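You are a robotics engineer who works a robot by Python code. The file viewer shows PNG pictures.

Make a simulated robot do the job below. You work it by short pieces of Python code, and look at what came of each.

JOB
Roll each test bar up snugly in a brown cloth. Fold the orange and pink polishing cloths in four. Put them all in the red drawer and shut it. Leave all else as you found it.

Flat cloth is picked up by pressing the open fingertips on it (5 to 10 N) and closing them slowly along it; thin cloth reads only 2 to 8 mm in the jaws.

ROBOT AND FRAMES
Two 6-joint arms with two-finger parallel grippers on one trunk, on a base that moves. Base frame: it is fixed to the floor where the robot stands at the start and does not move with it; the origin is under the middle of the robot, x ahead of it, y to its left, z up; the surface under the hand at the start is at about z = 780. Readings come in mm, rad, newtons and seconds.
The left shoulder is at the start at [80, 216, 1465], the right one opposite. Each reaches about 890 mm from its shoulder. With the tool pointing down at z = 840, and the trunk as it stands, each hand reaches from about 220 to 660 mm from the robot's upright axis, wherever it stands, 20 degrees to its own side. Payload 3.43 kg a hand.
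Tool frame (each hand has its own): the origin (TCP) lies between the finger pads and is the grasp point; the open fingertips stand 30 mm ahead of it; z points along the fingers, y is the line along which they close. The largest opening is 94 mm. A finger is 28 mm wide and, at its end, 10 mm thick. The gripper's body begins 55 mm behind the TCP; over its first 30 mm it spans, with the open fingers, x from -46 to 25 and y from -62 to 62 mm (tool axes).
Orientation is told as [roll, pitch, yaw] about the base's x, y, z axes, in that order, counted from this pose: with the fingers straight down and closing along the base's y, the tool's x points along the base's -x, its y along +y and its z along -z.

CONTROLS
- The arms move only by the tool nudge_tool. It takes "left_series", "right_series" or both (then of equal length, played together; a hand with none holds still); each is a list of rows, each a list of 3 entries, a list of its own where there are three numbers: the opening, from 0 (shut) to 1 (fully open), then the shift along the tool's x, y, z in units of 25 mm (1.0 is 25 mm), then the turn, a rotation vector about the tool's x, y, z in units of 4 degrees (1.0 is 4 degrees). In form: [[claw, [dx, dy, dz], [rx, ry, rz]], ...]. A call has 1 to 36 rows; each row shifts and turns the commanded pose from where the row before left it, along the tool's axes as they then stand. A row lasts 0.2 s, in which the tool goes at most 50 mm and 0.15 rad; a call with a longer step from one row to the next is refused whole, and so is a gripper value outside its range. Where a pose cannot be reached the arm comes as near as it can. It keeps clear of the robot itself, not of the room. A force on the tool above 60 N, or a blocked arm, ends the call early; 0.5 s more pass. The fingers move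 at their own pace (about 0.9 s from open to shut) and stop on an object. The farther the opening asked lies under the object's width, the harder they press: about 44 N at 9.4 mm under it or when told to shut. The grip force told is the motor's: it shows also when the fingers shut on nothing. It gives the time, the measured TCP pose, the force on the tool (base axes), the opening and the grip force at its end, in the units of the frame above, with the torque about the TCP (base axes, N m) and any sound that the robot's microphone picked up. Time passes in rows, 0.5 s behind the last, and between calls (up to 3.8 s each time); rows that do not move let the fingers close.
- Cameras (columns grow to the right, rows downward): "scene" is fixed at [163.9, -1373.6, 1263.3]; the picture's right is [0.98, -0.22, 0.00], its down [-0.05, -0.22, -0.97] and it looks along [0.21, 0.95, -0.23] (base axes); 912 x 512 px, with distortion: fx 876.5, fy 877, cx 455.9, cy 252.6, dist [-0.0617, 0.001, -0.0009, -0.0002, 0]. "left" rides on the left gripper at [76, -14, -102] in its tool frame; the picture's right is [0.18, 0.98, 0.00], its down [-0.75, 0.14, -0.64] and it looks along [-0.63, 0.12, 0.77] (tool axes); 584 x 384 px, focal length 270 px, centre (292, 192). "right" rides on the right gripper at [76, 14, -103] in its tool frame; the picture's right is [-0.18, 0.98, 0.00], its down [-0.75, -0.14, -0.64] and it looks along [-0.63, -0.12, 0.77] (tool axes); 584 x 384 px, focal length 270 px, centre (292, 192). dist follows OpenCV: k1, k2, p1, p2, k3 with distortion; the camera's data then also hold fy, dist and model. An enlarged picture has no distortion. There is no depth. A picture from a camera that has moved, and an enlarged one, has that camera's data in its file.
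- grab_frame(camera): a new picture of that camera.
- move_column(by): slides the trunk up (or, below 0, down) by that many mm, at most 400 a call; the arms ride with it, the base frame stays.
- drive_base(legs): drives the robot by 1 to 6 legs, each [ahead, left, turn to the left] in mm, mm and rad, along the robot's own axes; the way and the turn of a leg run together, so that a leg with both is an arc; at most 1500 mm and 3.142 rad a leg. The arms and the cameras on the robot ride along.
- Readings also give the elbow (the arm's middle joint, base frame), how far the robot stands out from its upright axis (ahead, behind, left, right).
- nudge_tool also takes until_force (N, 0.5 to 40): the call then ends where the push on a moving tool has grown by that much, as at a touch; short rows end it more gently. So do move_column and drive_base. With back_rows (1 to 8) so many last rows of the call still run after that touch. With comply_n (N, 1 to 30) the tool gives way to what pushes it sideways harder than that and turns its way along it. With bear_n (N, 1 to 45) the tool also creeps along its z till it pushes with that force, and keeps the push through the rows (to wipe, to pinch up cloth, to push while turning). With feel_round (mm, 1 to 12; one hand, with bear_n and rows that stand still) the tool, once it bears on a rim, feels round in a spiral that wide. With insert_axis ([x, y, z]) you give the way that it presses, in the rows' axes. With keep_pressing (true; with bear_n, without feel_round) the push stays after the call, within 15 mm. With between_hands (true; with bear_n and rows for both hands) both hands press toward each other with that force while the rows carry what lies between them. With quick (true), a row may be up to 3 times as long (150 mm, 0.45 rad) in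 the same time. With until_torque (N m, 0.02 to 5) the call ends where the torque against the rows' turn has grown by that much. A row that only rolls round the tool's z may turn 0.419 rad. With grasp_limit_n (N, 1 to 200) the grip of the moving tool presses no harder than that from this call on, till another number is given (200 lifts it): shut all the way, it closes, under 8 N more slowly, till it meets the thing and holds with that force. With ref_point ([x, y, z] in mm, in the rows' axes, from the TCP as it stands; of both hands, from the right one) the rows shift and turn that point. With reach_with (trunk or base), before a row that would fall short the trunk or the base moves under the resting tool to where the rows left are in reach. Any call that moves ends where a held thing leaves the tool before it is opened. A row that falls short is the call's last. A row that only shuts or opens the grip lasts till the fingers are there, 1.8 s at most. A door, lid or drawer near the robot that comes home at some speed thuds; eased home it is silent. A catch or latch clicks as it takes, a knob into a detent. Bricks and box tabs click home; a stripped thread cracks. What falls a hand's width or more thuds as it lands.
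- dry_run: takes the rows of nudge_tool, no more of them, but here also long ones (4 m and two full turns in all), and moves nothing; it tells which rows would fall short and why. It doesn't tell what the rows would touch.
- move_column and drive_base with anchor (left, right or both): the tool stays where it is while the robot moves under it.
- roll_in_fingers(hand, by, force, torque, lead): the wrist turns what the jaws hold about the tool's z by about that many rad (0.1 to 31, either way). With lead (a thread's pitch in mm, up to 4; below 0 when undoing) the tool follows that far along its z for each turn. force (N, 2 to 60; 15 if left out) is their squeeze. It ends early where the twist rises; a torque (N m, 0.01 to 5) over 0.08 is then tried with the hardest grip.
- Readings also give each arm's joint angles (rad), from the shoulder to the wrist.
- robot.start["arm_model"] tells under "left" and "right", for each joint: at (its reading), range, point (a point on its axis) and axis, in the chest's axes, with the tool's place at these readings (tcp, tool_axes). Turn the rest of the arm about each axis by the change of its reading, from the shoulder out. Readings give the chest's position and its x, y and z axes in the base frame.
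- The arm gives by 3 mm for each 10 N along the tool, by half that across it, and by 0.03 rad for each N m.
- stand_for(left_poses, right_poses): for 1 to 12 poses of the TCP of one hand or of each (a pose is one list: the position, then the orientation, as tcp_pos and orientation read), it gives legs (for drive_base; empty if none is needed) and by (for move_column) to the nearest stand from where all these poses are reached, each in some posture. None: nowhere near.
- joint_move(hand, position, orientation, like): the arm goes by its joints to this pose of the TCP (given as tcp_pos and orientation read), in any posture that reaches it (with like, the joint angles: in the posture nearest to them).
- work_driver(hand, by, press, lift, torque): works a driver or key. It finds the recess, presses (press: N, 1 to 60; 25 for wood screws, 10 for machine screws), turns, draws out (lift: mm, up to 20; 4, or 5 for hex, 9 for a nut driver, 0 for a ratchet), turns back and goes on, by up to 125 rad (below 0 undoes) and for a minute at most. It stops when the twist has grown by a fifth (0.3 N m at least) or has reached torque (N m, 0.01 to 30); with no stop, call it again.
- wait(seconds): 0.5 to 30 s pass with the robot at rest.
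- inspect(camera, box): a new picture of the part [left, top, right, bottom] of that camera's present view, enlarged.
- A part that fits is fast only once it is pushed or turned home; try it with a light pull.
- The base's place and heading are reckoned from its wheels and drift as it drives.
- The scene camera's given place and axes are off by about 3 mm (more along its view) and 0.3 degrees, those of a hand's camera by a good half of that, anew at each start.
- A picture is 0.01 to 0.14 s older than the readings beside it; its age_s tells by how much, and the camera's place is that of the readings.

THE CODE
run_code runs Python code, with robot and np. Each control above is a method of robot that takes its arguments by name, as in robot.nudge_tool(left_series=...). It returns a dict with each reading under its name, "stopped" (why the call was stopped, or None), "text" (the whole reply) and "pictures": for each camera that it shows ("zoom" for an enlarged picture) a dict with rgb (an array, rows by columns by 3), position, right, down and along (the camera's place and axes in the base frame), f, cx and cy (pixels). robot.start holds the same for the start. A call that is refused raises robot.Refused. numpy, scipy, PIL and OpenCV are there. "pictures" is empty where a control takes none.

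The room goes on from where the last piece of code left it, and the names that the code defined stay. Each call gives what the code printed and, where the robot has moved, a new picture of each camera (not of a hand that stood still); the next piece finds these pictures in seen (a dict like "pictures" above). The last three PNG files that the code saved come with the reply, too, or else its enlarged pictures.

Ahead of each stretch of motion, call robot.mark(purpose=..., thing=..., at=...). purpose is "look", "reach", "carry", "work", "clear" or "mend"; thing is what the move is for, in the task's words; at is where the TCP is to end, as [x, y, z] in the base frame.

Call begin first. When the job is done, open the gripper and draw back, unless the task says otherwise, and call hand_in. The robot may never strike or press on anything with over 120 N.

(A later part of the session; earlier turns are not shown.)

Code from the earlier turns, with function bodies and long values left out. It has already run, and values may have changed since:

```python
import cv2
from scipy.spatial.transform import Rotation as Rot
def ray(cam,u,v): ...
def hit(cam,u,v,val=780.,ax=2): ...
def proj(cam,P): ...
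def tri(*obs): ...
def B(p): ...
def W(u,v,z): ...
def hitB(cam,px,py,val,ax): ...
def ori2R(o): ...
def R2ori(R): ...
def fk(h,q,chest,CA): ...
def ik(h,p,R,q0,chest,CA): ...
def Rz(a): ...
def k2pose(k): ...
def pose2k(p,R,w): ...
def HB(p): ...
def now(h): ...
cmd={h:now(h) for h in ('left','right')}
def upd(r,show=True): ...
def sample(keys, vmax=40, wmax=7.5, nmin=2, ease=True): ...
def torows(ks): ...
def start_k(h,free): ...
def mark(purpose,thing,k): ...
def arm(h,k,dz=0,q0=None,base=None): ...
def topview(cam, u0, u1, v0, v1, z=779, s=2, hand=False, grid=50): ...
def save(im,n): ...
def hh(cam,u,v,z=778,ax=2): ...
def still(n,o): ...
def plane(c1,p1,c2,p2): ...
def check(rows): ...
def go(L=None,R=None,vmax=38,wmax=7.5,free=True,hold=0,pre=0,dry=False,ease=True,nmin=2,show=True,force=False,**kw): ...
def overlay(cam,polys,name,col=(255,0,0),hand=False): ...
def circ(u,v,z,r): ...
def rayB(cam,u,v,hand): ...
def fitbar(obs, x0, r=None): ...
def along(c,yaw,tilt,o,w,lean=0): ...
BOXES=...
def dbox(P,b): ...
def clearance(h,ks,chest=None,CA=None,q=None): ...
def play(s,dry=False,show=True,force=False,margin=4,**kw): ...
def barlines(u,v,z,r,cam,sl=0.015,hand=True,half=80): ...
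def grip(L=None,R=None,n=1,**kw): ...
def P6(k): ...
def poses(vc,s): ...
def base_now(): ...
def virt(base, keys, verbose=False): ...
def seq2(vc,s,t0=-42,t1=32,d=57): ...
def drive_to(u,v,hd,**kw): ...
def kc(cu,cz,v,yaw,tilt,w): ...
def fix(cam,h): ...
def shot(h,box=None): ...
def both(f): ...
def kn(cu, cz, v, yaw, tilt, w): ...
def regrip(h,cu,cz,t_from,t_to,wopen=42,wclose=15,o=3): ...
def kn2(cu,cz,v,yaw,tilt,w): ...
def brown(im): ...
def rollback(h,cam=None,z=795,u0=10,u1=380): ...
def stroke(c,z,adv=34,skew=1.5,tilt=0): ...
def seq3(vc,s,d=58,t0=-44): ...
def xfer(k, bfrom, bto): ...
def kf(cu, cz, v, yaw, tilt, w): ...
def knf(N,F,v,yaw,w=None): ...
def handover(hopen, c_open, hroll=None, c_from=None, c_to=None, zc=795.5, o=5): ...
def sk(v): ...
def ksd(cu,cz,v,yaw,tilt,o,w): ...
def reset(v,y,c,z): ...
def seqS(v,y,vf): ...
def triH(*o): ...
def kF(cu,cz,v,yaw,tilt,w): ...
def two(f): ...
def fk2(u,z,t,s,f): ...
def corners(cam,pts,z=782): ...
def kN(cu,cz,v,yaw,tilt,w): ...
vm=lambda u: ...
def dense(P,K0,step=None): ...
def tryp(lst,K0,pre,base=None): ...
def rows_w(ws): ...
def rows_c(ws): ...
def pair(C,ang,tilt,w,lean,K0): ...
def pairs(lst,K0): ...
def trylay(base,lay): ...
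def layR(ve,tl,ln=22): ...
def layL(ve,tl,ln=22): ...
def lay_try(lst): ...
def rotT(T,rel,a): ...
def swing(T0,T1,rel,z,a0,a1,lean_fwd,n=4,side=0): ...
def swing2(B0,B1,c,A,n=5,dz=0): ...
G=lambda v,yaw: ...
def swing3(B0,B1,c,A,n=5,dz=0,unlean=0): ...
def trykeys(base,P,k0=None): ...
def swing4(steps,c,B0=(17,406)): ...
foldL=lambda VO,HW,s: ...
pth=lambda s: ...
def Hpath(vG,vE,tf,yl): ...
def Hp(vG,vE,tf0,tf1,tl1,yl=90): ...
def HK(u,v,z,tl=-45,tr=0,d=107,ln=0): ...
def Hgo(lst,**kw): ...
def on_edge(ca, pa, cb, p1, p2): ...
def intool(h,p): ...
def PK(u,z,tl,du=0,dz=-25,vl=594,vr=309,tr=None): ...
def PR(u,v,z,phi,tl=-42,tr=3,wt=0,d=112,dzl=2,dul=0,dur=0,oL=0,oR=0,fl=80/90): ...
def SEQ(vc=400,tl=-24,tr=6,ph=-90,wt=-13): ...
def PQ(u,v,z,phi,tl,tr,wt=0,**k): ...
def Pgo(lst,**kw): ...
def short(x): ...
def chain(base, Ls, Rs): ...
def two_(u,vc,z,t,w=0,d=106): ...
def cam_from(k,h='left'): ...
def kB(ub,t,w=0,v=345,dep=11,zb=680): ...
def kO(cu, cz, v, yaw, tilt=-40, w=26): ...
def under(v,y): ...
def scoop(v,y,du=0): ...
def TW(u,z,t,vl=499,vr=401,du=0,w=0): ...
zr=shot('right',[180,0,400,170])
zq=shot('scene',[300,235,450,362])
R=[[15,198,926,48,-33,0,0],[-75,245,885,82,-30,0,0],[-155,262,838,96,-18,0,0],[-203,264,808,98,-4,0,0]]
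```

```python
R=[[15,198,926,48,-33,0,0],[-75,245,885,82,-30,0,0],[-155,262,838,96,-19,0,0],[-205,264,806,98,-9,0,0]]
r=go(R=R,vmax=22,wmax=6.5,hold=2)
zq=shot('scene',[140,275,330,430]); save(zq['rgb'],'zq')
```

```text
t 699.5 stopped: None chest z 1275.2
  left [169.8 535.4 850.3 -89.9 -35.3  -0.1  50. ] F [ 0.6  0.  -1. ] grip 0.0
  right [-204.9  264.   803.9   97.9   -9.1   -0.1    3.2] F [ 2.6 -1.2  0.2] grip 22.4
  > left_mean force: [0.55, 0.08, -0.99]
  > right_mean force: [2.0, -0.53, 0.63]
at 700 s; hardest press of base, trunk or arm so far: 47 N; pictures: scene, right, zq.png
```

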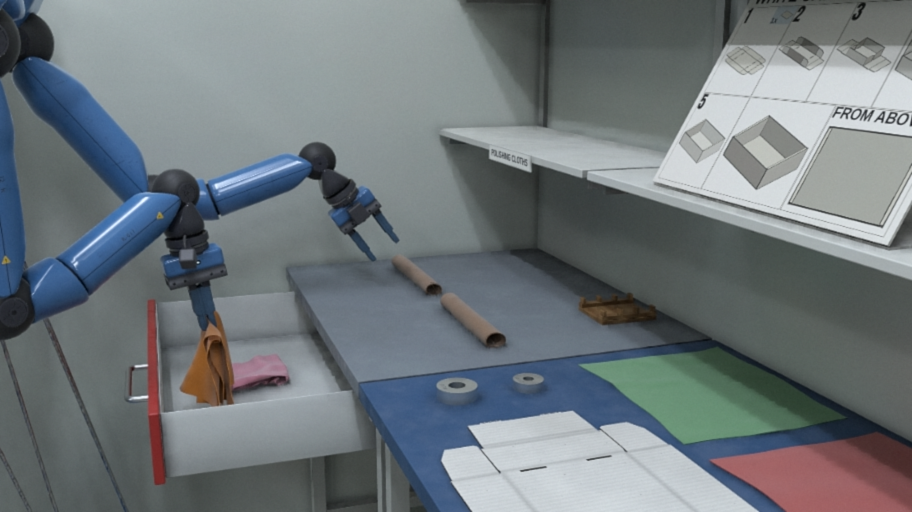

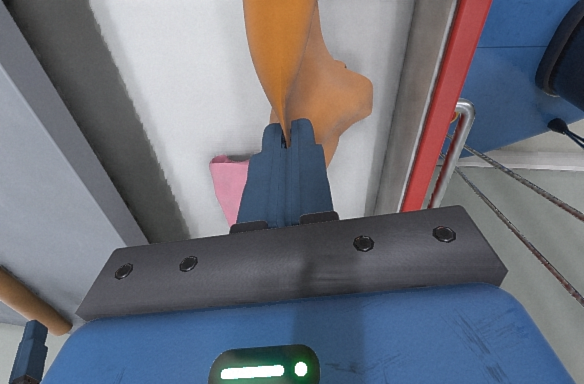

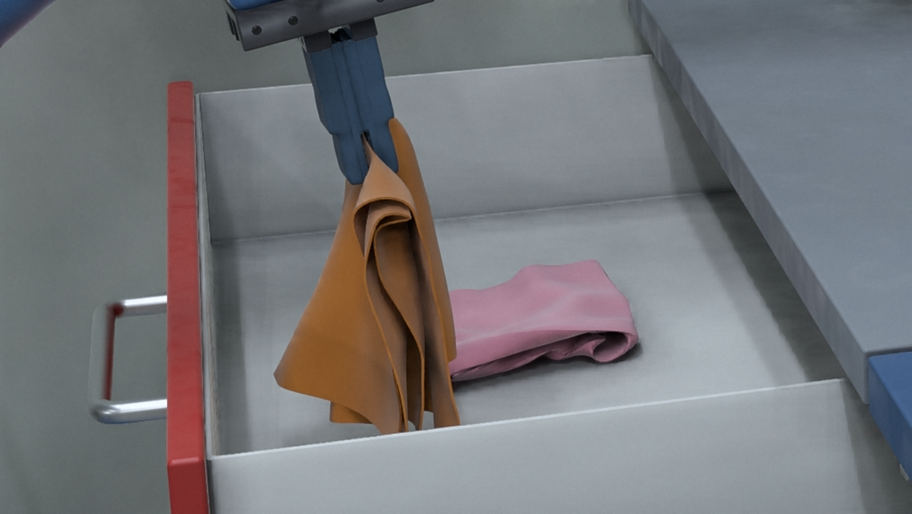

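```python
R=[[-228,264,800,98,-12,0,0],[-200,264,776,98,-7,0,0],[-160,264,746,98,-1,0,0],[-122,264,707,98,0,0,0],[-95,264,675,98,-5,0,0],[-72,264,657,98,-13,0,0]]
go(R=R,vmax=14,dry=True)
r=go(R=R,vmax=[10,13,15,15,13,10],hold=1)
zq=shot('scene',[180,330,320,415]); save(zq['rgb'],'zq')
```

```text
right clearance [(20.9, ('body', 'bench'), 18), (55.4, ('wrist', 'bench'), 18), (76.8, ('cam', 'bench'), 18)] ikerr 0.0 q_end [-0.38, 0.11, 0.0, 1.47, -0.09, -1.37, -1.32]
rows 19 reach ok
t 704.4 stopped: None chest z 1275.2
  left [169.7 535.5 850.4 -89.9 -35.3  -0.   50. ] F [ 0.9  0.3 -1.1] grip 0.1
  right [-71.6 263.5 657.4  98.  -13.1  -0.4   3.2] F [-1.9  1.1  1.5] grip 23.0
at 705 s; hardest press of base, trunk or arm so far: 47 N; pictures: scene, right, zq.png
```

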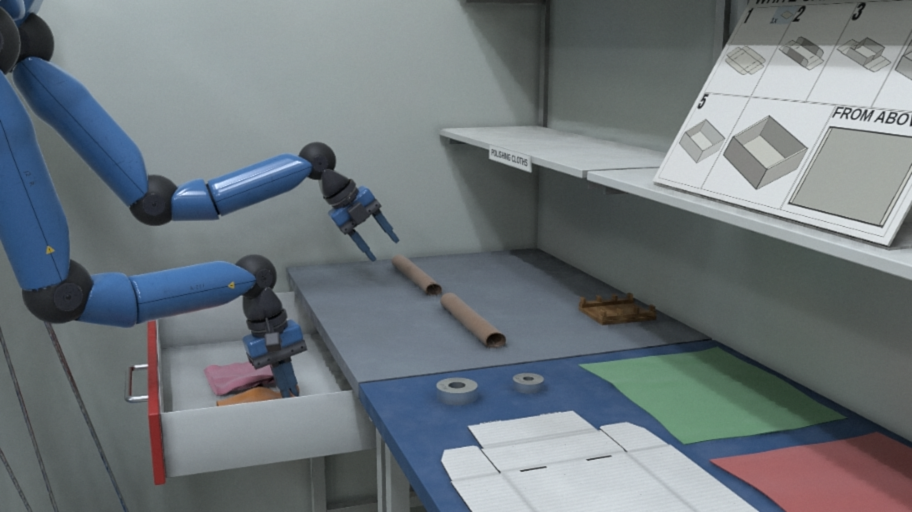

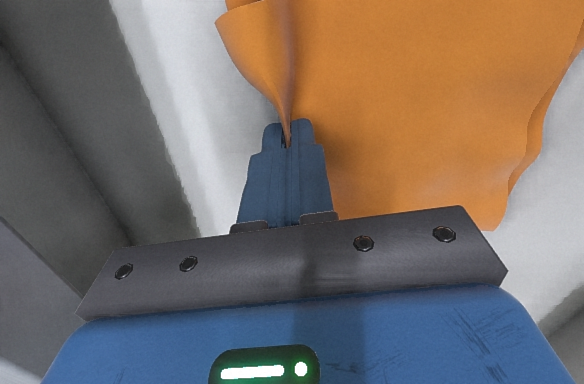

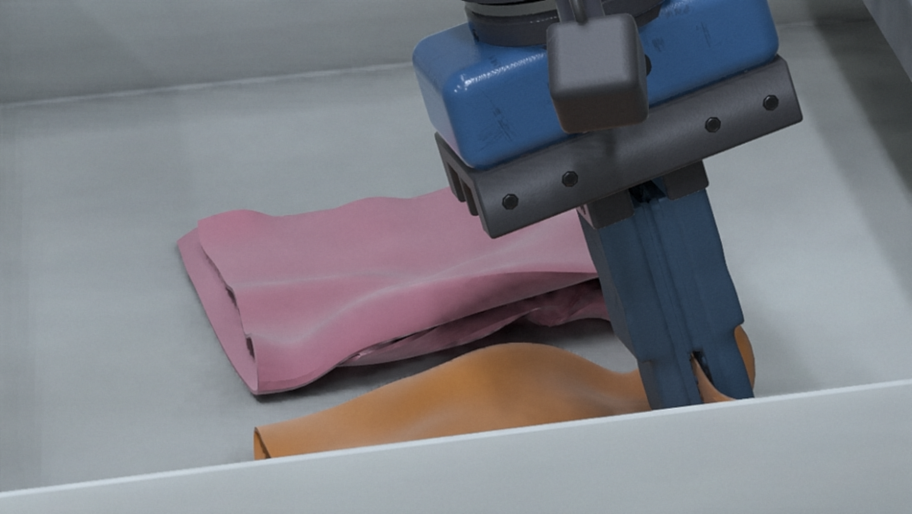

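```python
r=go(R=[[-69,264,651,98,-13,0,0]],vmax=4,show=False)
mark('clear','orange polishing cloth (folded)',[-100,262,750,94,-10,0,20])
grip(R=20)
r=go(R=[[-74,264,685,98,-13,0,20],[-105,262,755,94,-10,0,20]],vmax=[12,22],hold=0)
cr=shot('right'); b2=topview(cr,-260,-20,140,400,z=644,s=2.6,hand=True); save(b2,'tv')
zq=shot('scene',[180,340,320,415]); save(zq['rgb'],'zq')
```

```text
t 706.6 stopped: None chest z 1275.1
  left [169.8 535.4 850.2 -89.9 -35.3  -0.1  50. ] F [ 1.   0.3 -1. ] grip 0.0
  right [-68.5 263.8 651.2  97.9 -13.1   0.   20.2] F [-0.4 -0.6  1.2] grip 0.1
  > left_mean force: [0.9, 0.38, -1.05]
  > right_mean force: [-0.87, -0.7, 2.44]
t 708.7 stopped: None chest z 1275.2
  left [169.7 535.4 850.4 -89.9 -35.3  -0.   50. ] F [ 0.9  0.3 -1. ] grip 0.1
  right [-105.1  261.5  755.    94.3   -9.9    0.2   20.2] F [ 0.7 -0.1 -0.8] grip 0.1
at 709 s; hardest press of base, trunk or arm so far: 47 N; pictures: scene, right, tv.png, zq.png
```

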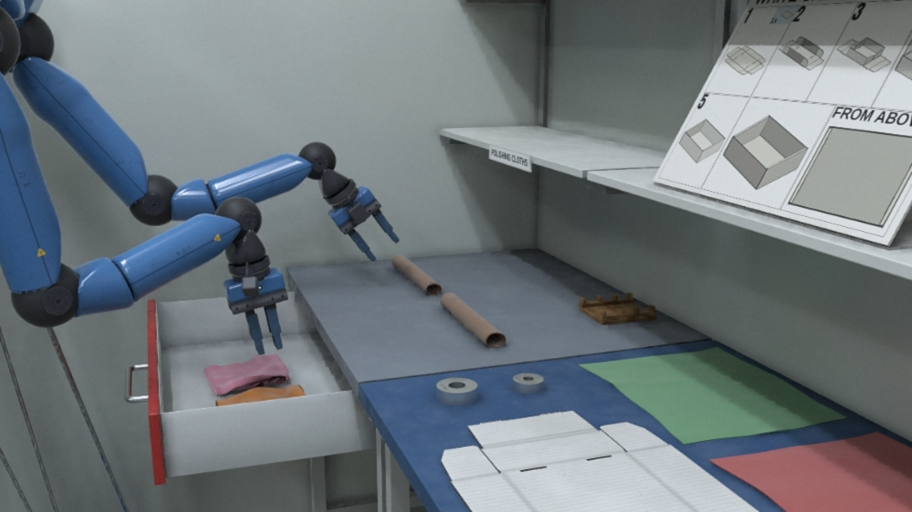

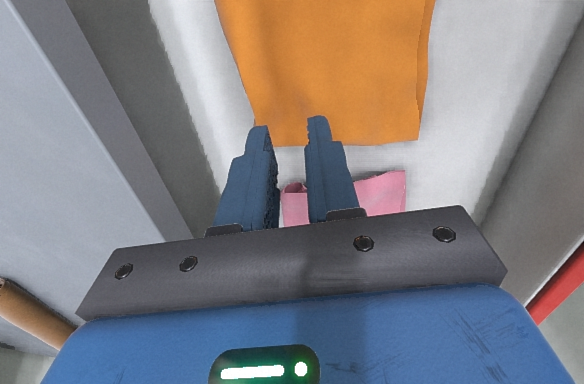

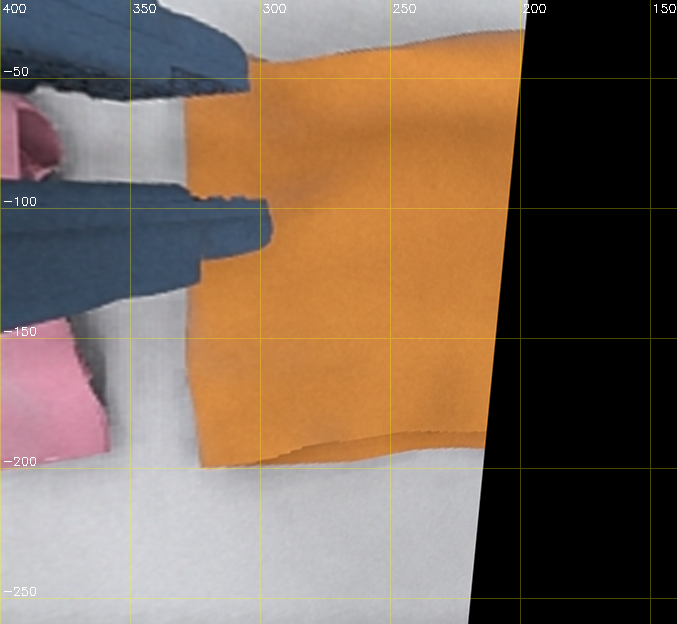

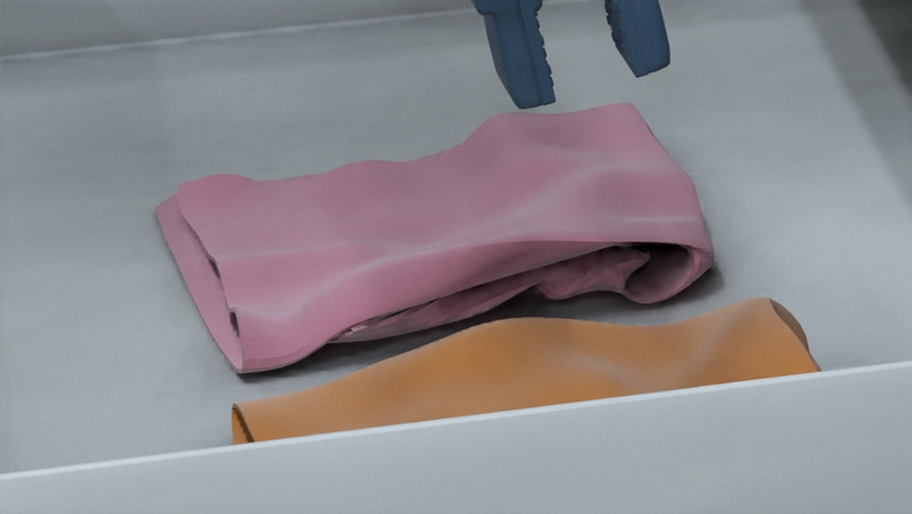

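```python
mark('reach','rolled test bar (right)',[235,214,800,90,-35,0,50])
r=go(R=[[-112,232,785,92,-14,0,26],[-105,205,812,90,-18,0,32]],vmax=22,hold=0)
cr=shot('right'); b2=topview(cr,-260,-10,120,400,z=644,s=2.6,hand=True); save(b2,'tv')
zr=shot('right',[190,0,460,190]); save(cv2.resize(zr['rgb'],None,fx=1.7,fy=1.7,interpolation=cv2.INTER_CUBIC),'zr')
```

```text
t 710.3 stopped: None chest z 1275.2
  left [169.8 535.4 850.2 -89.9 -35.3  -0.   50. ] F [ 0.8  0.3 -1.1] grip 0.0
  right [-104.   205.1  811.5   90.1  -18.    -0.2   31.2] F [-1.8  1.  -0.8] grip 0.1
at 710 s; hardest press of base, trunk or arm so far: 47 N; pictures: scene, right, tv.png, zr.png
```

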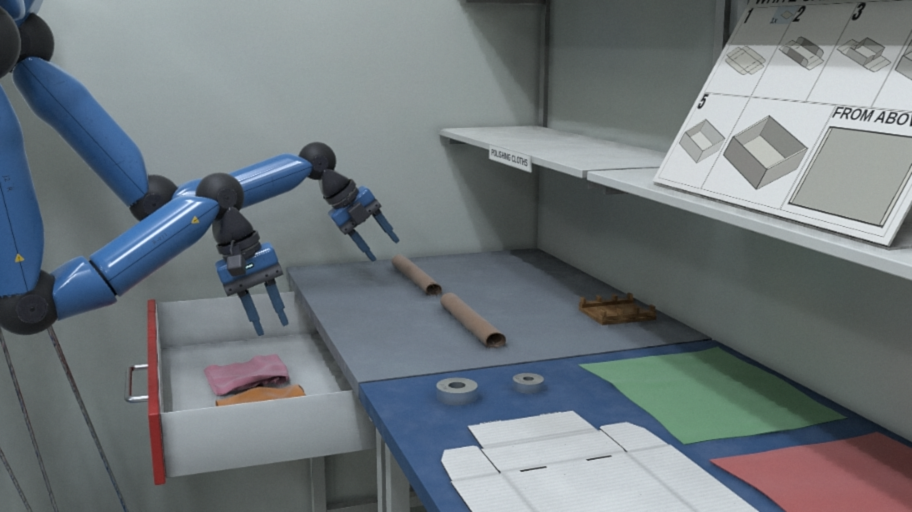

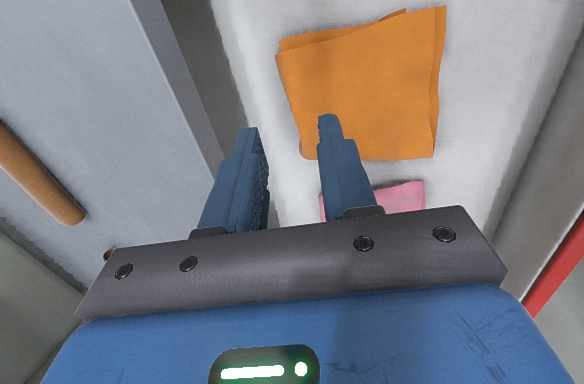

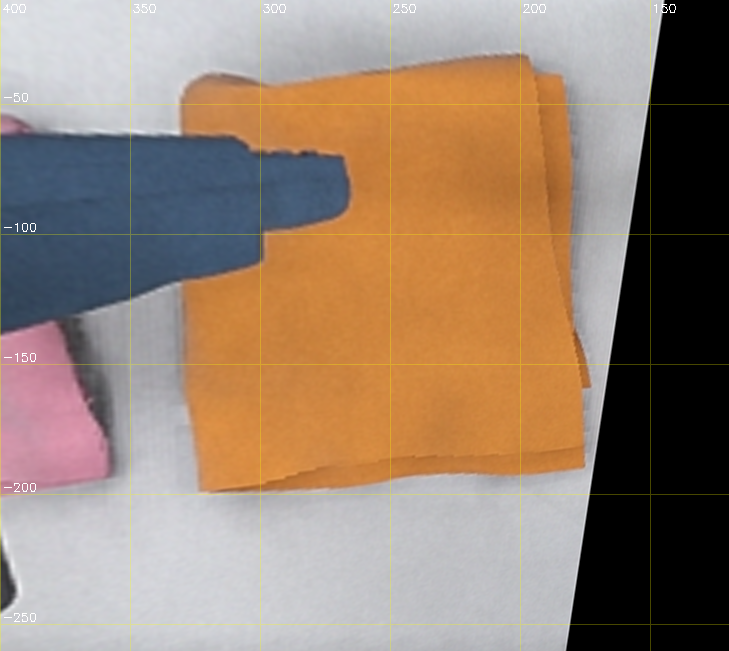

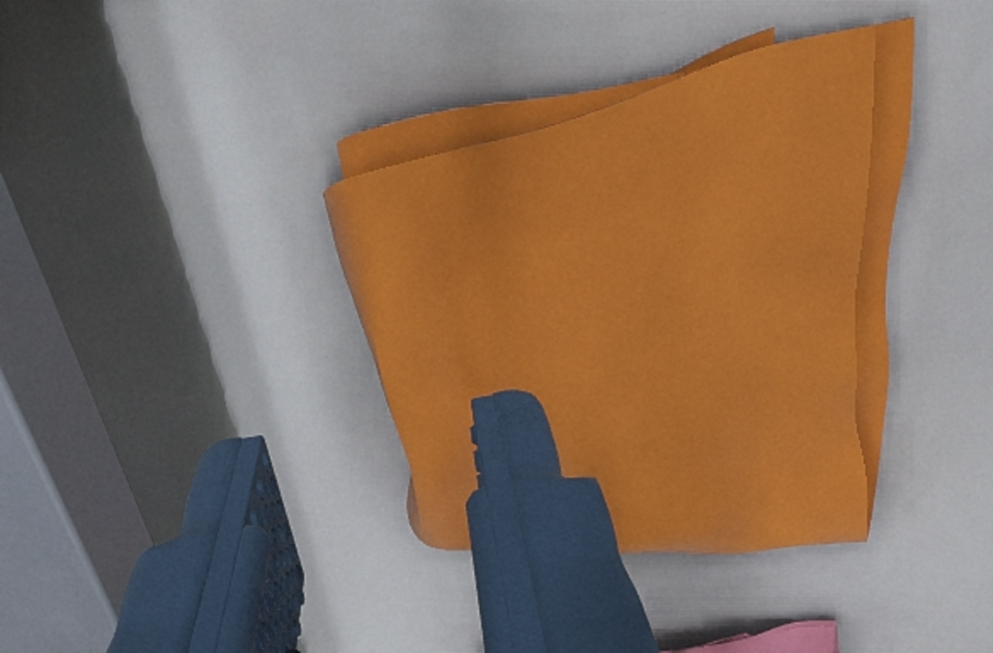

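```python
cs=shot('scene'); b=base_now(); kl=now('left'); kr=now('right')
print('front cable',[hitB(cs,*p,b[1]+20,1).round(0).tolist() for p in [(42,315),(78,400),(127,510)]])
def kR(cu,v,yaw,t,o,w,cz=796):
    a=np.radians(t); return [cu-o*np.sin(a),v,cz-o*np.cos(a),yaw,t,0,w]
for du,dz in [(45,0),(45,-50),(55,0),(55,-30),(30,-80)]:
  for t in [-15,-20]:
    base=[b[0]+du,b[1],b[2]+dz,0]; off=np.array([du,0,dz,0,0,0,0])
    res=virt(base,{'left':[kl+off,kR(232,538,-90,t,-30,44),kR(232,538,-90,t,8,44),[150,545,850,-80,t-5,0,0],[-60,590,850,-30,-15,5,0],[-148,615,790,0,0,-t,0],[-140,620,648,0,0,-t,0]],
                   'right':[kr+off,kR(243,214,90,t,-30,44),kR(243,214,90,t,8,44),[150,200,850,80,t-5,0,0],[-60,150,850,30,-15,-5,0],[-148,125,790,0,0,t,0],[-140,120,648,0,0,t,0]]})
    print(du,dz,t,short(res))
```

```text
front cable [[-470.0, 352.0, 824.0], [-428.0, 352.0, 665.0], [-367.0, 352.0, 440.0]]
45 0 -15 ['right : row 3, 6 (row 3: is stretched; short by 5.0 mm and 0.0 rad; another posture of reaches ']
45 0 -20 ['right : row 6 (row 6: joint 5 at its end (1 is at the shoulder); short by 40.0 mm and 0.244 rad']
45 -50 -15 ['left : row 5, 6 (row 5: joint 5 at its end (1 is at the shoulder); short by 71.0 mm and 0.279 r', 'right : row 5, 6, 7 (row 5: joint 5 at its end (1 is at the shoulder); short by 77.0 mm and 0.2']
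45 -50 -20 ['left : row 5, 6 (row 5: joint 5 at its end (1 is at the shoulder); short by 59.0 mm and 0.244 r', 'right : row 5, 6, 7 (row 5: joint 5 at its end (1 is at the shoulder); short by 59.0 mm and 0.2']
55 0 -15 ['right : row 6 (row 6: joint 5 at its end (1 is at the shoulder); short by 49.0 mm and 0.279 rad']
55 0 -20 ['right : row 6 (row 6: joint 5 at its end (1 is at the shoulder); short by 48.0 mm and 0.297 rad']
55 -30 -15 ['left : row 5, 6 (row 5: joint 5 at its end (1 is at the shoulder); short by 36.0 mm and 0.14 ra', 'right : row 5, 6 (row 5: joint 5 at its end (1 is at the shoulder); short by 45.0 mm and 0.175 ']
55 -30 -20 ['left : row 5, 6 (row 5: joint 5 at its end (1 is at the shoulder); short by 24.0 mm and 0.105 r', 'right : row 5, 6, 7 (row 5: joint 5 at its end (1 is at the shoulder); short by 34.0 mm and 0.1']
30 -80 -15 ['left : row 5, 6, 7 (row 5: joint 5 at its end (1 is at the shoulder); short by 114.0 mm and 0.4', 'right : row 5, 6, 7 (row 5: joint 5 at its end (1 is at the shoulder); short by 113.0 mm and 0.']
30 -80 -20 ['left : row 5, 6, 7 (row 5: joint 5 at its end (1 is at the shoulder); short by 94.0 mm and 0.38', 'right : row 5, 6, 7 (row 5: joint 5 at its end (1 is at the shoulder); short by 94.0 mm and 0.3']
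at 710 s; hardest press of base, trunk or arm so far: 47 N; pictures: scene
```

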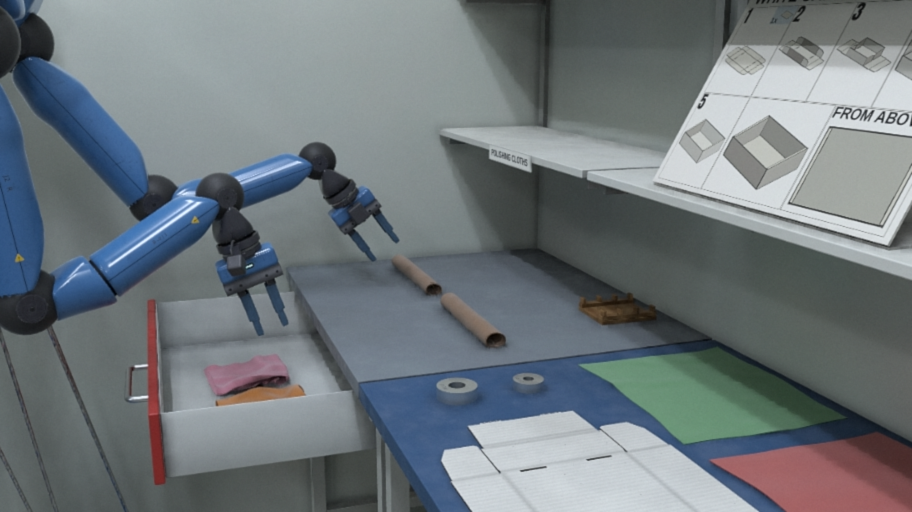

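```python
off=np.array([52,0,0,0,0,0,0]); t=-17
print(short(virt([b[0]+52,b[1],b[2],0],{'left':[kl+off,kR(232,538,-90,t,-30,44),kR(232,538,-90,t,7,44)],'right':[kr+off,kR(243,214,90,t,-30,44),kR(243,214,90,t,7,44)]})))
def RK(h,u,v,z,rot,pitch=0,t=-17,w=0):
    # roll in the hand, turned by rot about the vertical; pitch about v
    y0=-90 if h=='left' else 90
    M=Rot.from_euler('y',pitch,degrees=True)*Rot.from_euler('z',rot,degrees=True)*Rot.from_euler('XYZ',[0,t,y0],degrees=True)
    ln,ti,ya=M.as_euler('XYZ',degrees=True); return [u,v,z,ya,ti,ln,w]
for dz in [60,80,100]:
    z0=789+dz
    Lk=[RK('left',182,538,z0,0),RK('left',60,570,845,30),RK('left',-70,600,830,70),RK('left',-148,615,800,90),RK('left',-148,620,720,90),RK('left',-140,620,648,90)]
    Rk=[RK('right',193,214,z0,0),RK('right',60,180,845,-30),RK('right',-70,145,830,-70),RK('right',-148,125,800,-90),RK('right',-148,120,720,-90),RK('right',-140,120,648,-90)]
    print(dz,trykeys([b[0],b[1],b[2]+dz,0],dict(L=Lk[1:],R=Rk[1:]),(np.array(Lk[0]),np.array(Rk[0]))))
print(np.round(Lk[-1],0),np.round(Rk[-1],0))
```

```text
['every row is in reach']
60 (19, ['every row is in reach'])
80 (19, ['every row is in reach'])
100 (19, ['every row is in reach'])
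[-140.  620.  648.    0.    0.   17.    0.] [-140.  120.  648.    0.    0.  -17.    0.]
at 710 s; hardest press of base, trunk or arm so far: 47 N; pictures: scene
```

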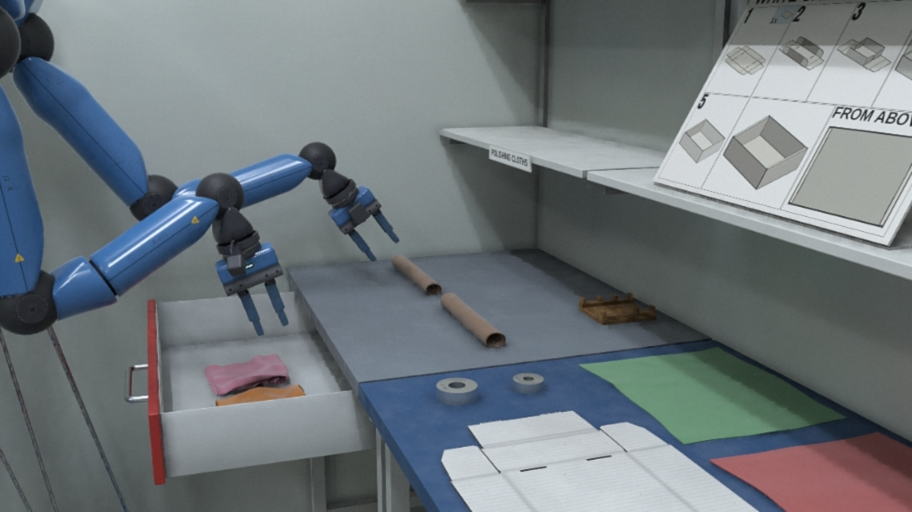

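```python
mark('reach','rolled test bars',kR(232,538,-90,-17,7,44))
drive_to(b[0]+52,b[1],0)
cmd['left'][6]=50; cmd['right'][6]=32
L=[[222,536,847,-90,-28,0,48],kR(232,538,-90,-17,-40,46)]
R=[[90,210,838,90,-20,0,42],kR(243,214,90,-17,-40,46)]
r=go(L=L,R=R,vmax=36,hold=1)
cl=shot('left'); cr=shot('right')
a=topview(cl,170,300,390,690,z=796,s=2,hand=True); b2=topview(cr,180,310,60,360,z=796,s=2,hand=True)
save(np.hstack([a,b2]),'tv')
zq=shot('scene',[380,235,530,360]); save(zq['rgb'],'zq')
```

```text
leg [52. -0.] -0.0010126936784147361
t 712.0 stopped: None chest z 1275.2
  left [220.6 534.9 850.4 -89.9 -35.1   0.1  50. ] F [ 0.2  0.7 -0.9] grip 0.2
  right [-54.  205.1 811.6  90.1 -18.   -0.2  31.2] F [-1.2  1.1  0.1] grip 0.1
base [-519.8  331.8 1275.2    0. ]
t 715.3 stopped: None chest z 1275.2
  left [220.1 537.5 834.  -89.9 -17.   -0.1  47. ] F [ 1.8  0.3 -0.3] grip 0.0
  right [232.5 213.5 833.2  90.  -17.1  -0.1  45.2] F [-2.6  0.1  2.1] grip 0.1
at 715 s; hardest press of base, trunk or arm so far: 47 N; pictures: scene, right, left, tv.png, zq.png
```

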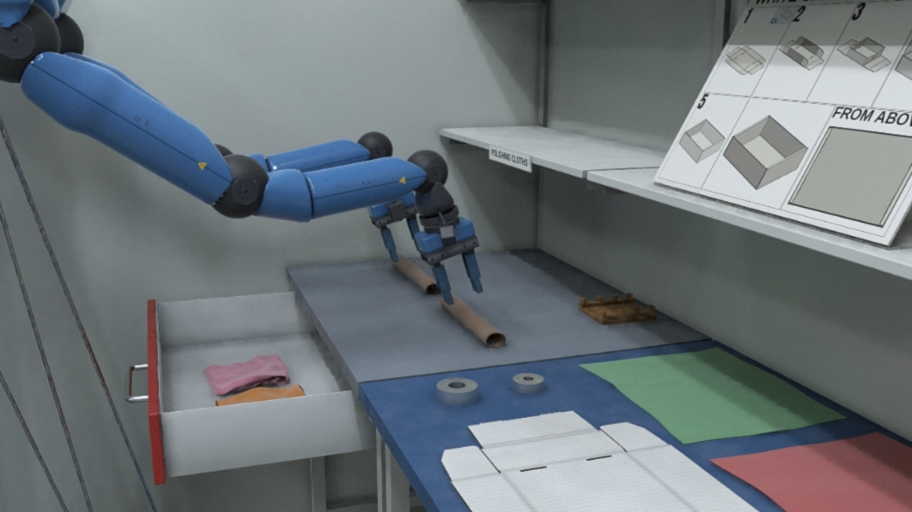

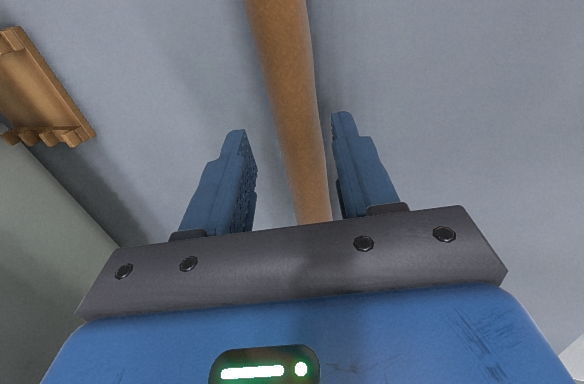

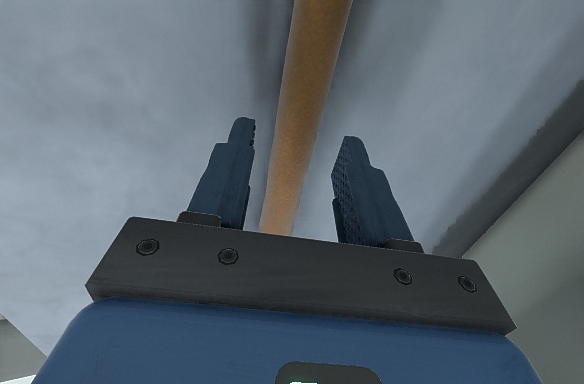

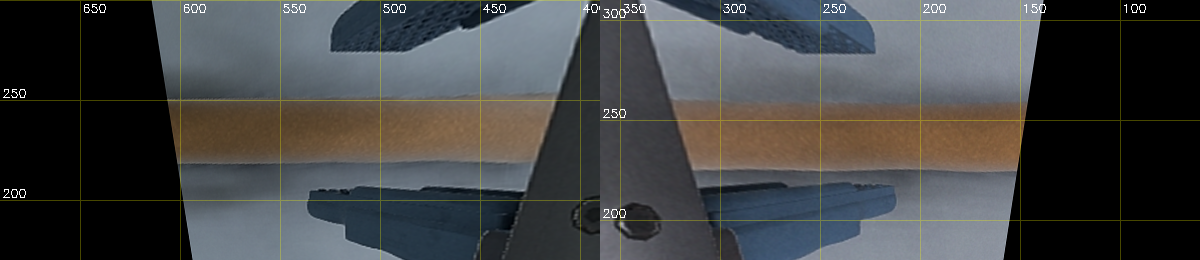

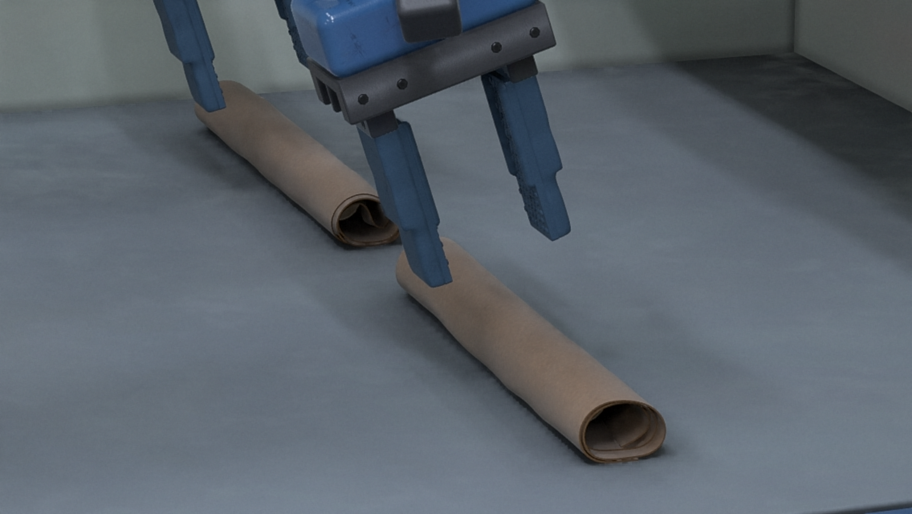

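```python
print(cmd); print(now('left'),now('right')); print(BOXES); print(base_now())
```

```text
{'left': array([220.3, 538. , 834.3, -90. , -17. ,   0. ,  46. ]), 'right': array([231.3, 214. , 834.3,  90. , -17. ,   0. ,  46. ])}
[220.1 537.5 834.  -89.9 -17.   -0.1  47. ] [232.5 213.5 833.2  90.  -17.1  -0.1  45.2]
{'shelf': ([354, -900, 1066], [620, 745, 1079]), 'label': ([352, 190, 1051], [356, 396, 1079]), 'upper': ([380, -900, 1356], [620, 745, 1420]), 'wallL': ([-900, 743, 0], [900, 900, 2500]), 'wallB': ([614, -900, 0], [900, 900, 2500]), 'bench': ([-7, -900, 748], [620, 745, 780]), 'board': ([350, -900, 1079], [620, -90, 1420]), 'panel': ([-311, 60, 630], [-291, 682, 748]), 'sideR': ([-291, 68, 636], [10, 75, 743]), 'sideL': ([-291, 668, 636], [10, 675, 743]), 'floor': ([-291, 68, 630], [300, 675, 641])}
[-519.6  331.7 1275.2    0. ]
at 715 s; hardest press of base, trunk or arm so far: 47 N; pictures: none, as the robot has not moved
```

```python
from PIL import Image
ims=[]
for c in ('left','right','scene'):
    p=robot.grab_frame(camera=c)['pictures'][c]
    im=Image.fromarray(p['rgb'])
    if c!='scene': im=im.resize((1168,768),Image.LANCZOS)
    im.save(f'g_{c}.png')
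```

```text
at 715 s; hardest press of base, trunk or arm so far: 47 N; pictures: g_left.png, g_right.png, g_scene.png
```

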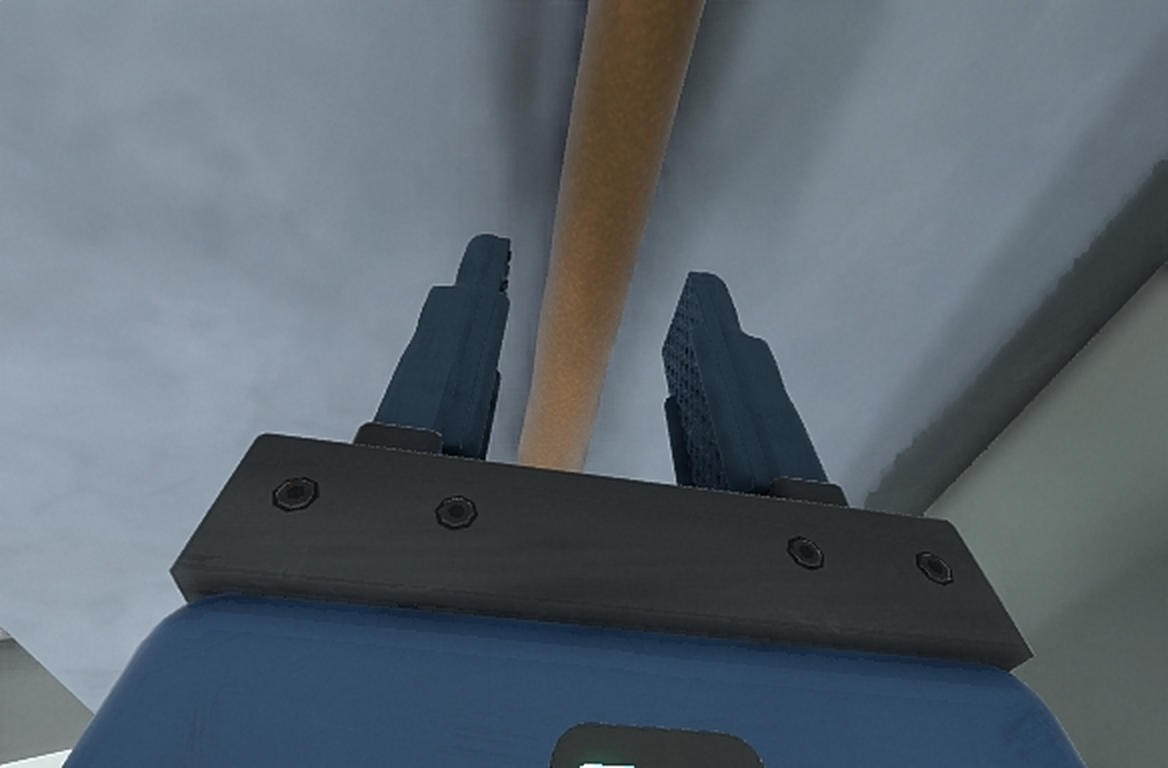

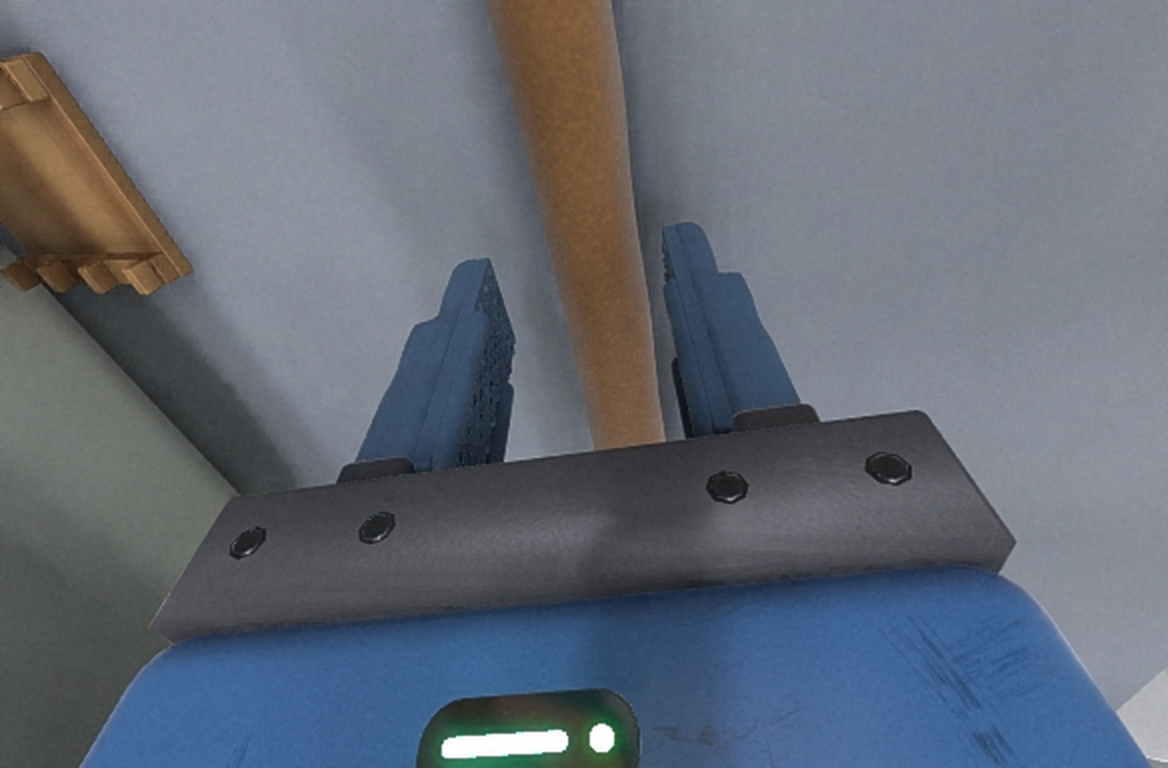

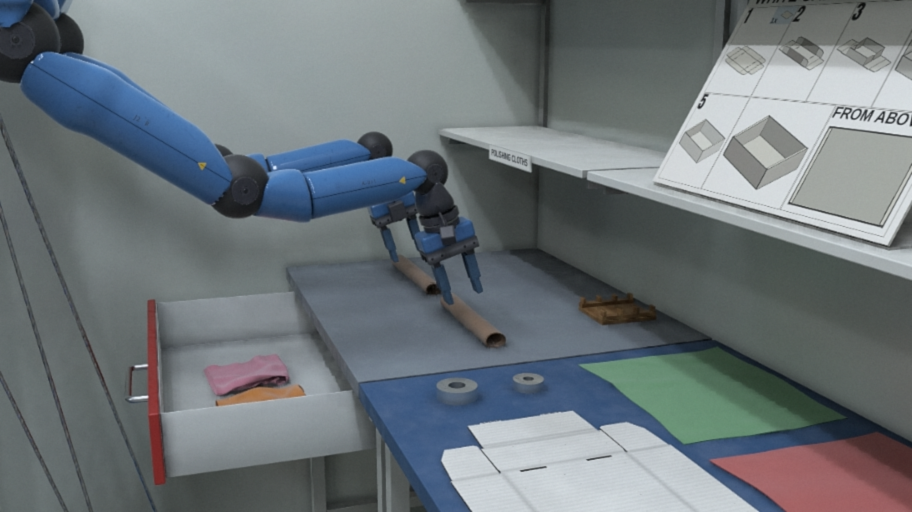

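```python
kl=kR(235,538,-90,-17,7,46); kr=kR(242,214,90,-17,7,46)
mark('reach','rolled test bars',kr)
r=go(L=[kl],R=[kr],vmax=25)
print(now('left'),now('right'))
print(r['text'][:900])
```

```text
t 716.7 stopped: None chest z 1275.2
  left [236.4 538.6 790.  -89.9 -16.9  -0.1  47. ] F [-0.6  2.7  2.8] grip 0.5
  right [243.  213.9 790.5  90.  -17.1  -0.1  45.2] F [-0.4  0.1  1.1] grip 0.4
[236.4 538.6 790.  -89.9 -16.9  -0.1  47. ] [243.  213.9 790.5  90.  -17.1  -0.1  45.2]
time_s: 716.7
left_tcp_pos: [464.1, 404.2, 818.7]
left_orientation: [0.295, -0.002, -1.466]
left_wrist_force: [-0.9, 2.6, 2.8]
left_torque: [-0.39, 0.07, -0.1]
left_gripper_width: 47.0
left_finger_force: 0.5
left_joint angles: [-0.014, 0.824, 0.0, 0.733, -0.003, -1.262, -1.553]
left_elbow: [89.0, 370.0, 1056.0]
right_tcp_pos: [504.0, 81.9, 819.2]
right_orientation: [-0.298, 0.002, 1.674]
right_wrist_force: [-0.4, 0.1, 1.1]
right_torque: [-0.06, 0.41, -0.19]
right_gripper_width: 45.2
right_finger_force: 0.4
right_joint angles: [-0.159, 0.913, 0.0, 0.56, -0.052, -1.178, -1.4]
right_elbow: [142.0, -5.0, 1083.0]
left joints allow a turn about the tool's z of: [1.396, -4.538]
right joints allow a turn about the tool's z of: [4.363, -1.571]
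trunk travel left (down, up): [-607.0, 233.0]
robot x, y, heading: [-260.4, 121.5, 0.099]
stands out: [790.0, 380.0, 350.0, 360.0]
chest position: [-258.4,
at 717 s; hardest press of base, trunk or arm so far: 47 N; pictures: scene, right, left
```

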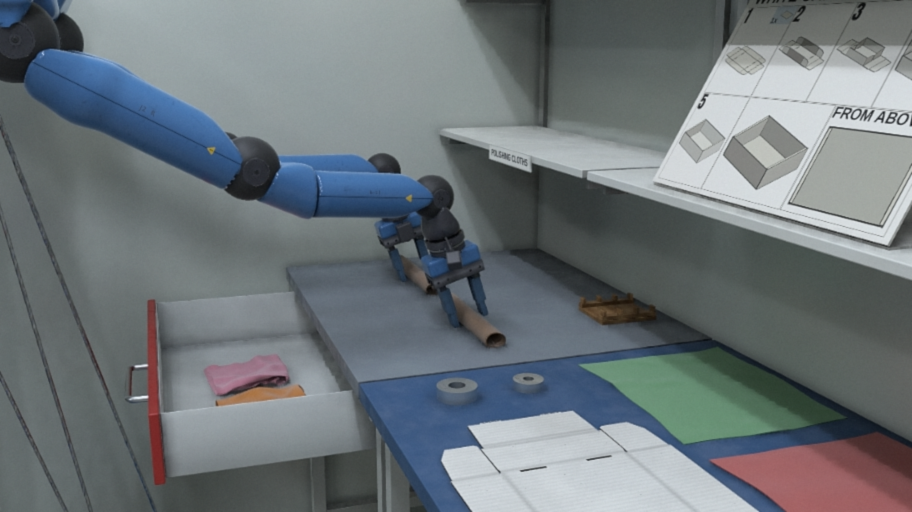

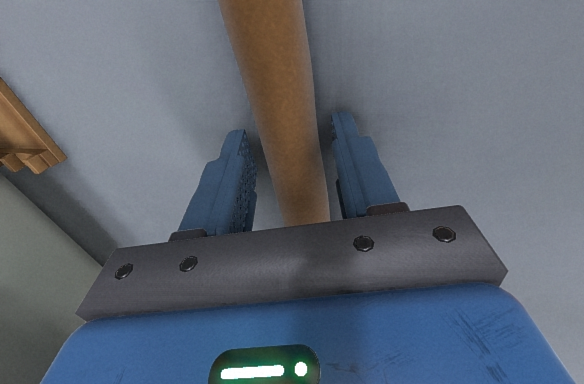

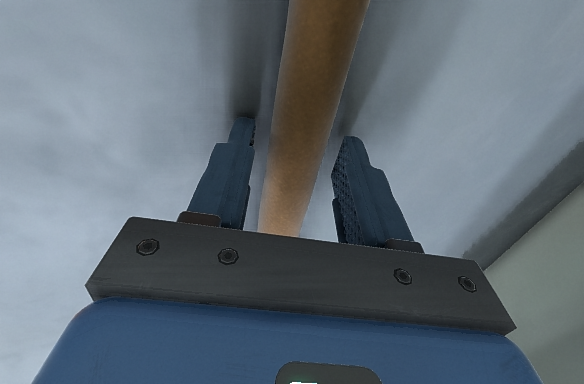

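```python
print(now('left'),now('right'))
r=grip(L=0,R=0,grasp_limit_n=200)
print(now('left'),now('right'))
```

```text
[236.4 538.6 790.  -89.9 -16.9  -0.1  47. ] [243.  213.9 790.5  90.  -17.1  -0.1  45.2]
t 717.7 stopped: None chest z 1275.1
  left [236.7 538.5 789.5 -90.1 -16.7  -0.2  27.2] F [-0.5  2.6  2.2] grip 43.9
  right [243.1 213.9 789.8  90.1 -17.   -0.1  27.3] F [-1.2  0.2  1.3] grip 43.4
  > left_mean force: [-0.45, 2.51, 1.89]
  > right_mean force: [-0.77, 0.53, 1.45]
[236.7 538.5 789.5 -90.1 -16.7  -0.2  27.2] [243.1 213.9 789.8  90.1 -17.   -0.1  27.3]
at 718 s; hardest press of base, trunk or arm so far: 47 N; pictures: scene, right, left
```

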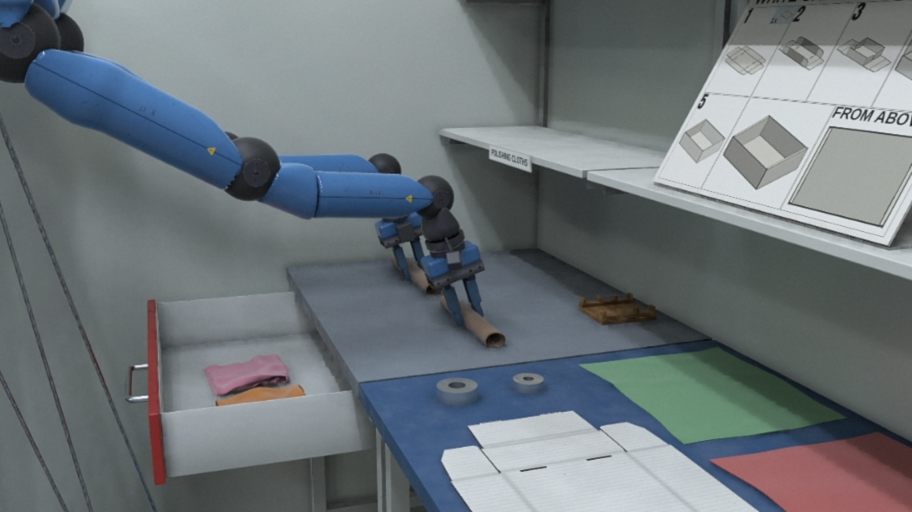

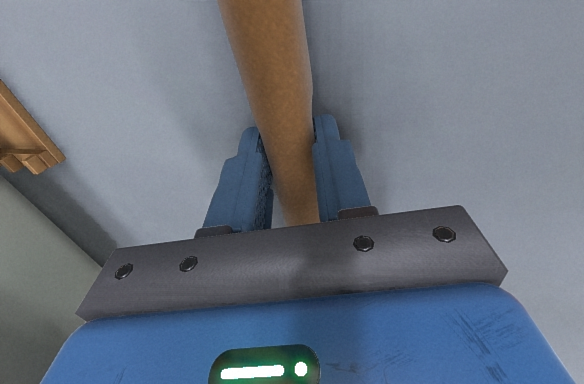

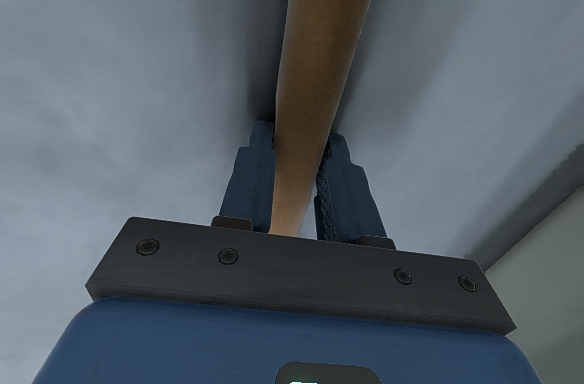

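```python
mark('carry','rolled test bars',RK('right',-140,120,648,-90))
r=upd(robot.move_column(by=25))
for h in cmd: cmd[h][2]+=25
print(now('left'),now('right'))
z=robot.inspect(camera='scene',box=[370,220,540,360])['pictures']['zoom']; Image.fromarray(z['rgb']).save('z1.png')
for c in ('left','right'):
    p=robot.grab_frame(camera=c)['pictures'][c]; Image.fromarray(p['rgb']).resize((1168,768),Image.LANCZOS).save(f'g_{c}.png')
```

```text
t 718.7 stopped: None chest z 1300.0
  left [237.  538.4 812.1 -90.2 -16.5  -0.1  27.2] F [-0.4 -0.3 -7.4] grip 43.9
  right [244.1 213.6 813.4  90.  -16.8  -0.1  27.3] F [ 0.3  0.2 -6.1] grip 43.9
[237.  538.4 812.1 -90.2 -16.5  -0.1  27.2] [244.1 213.6 813.4  90.  -16.8  -0.1  27.3]
at 720 s; hardest press of base, trunk or arm so far: 47 N; pictures: scene, right, left, z1.png, g_left.png, g_right.png
```

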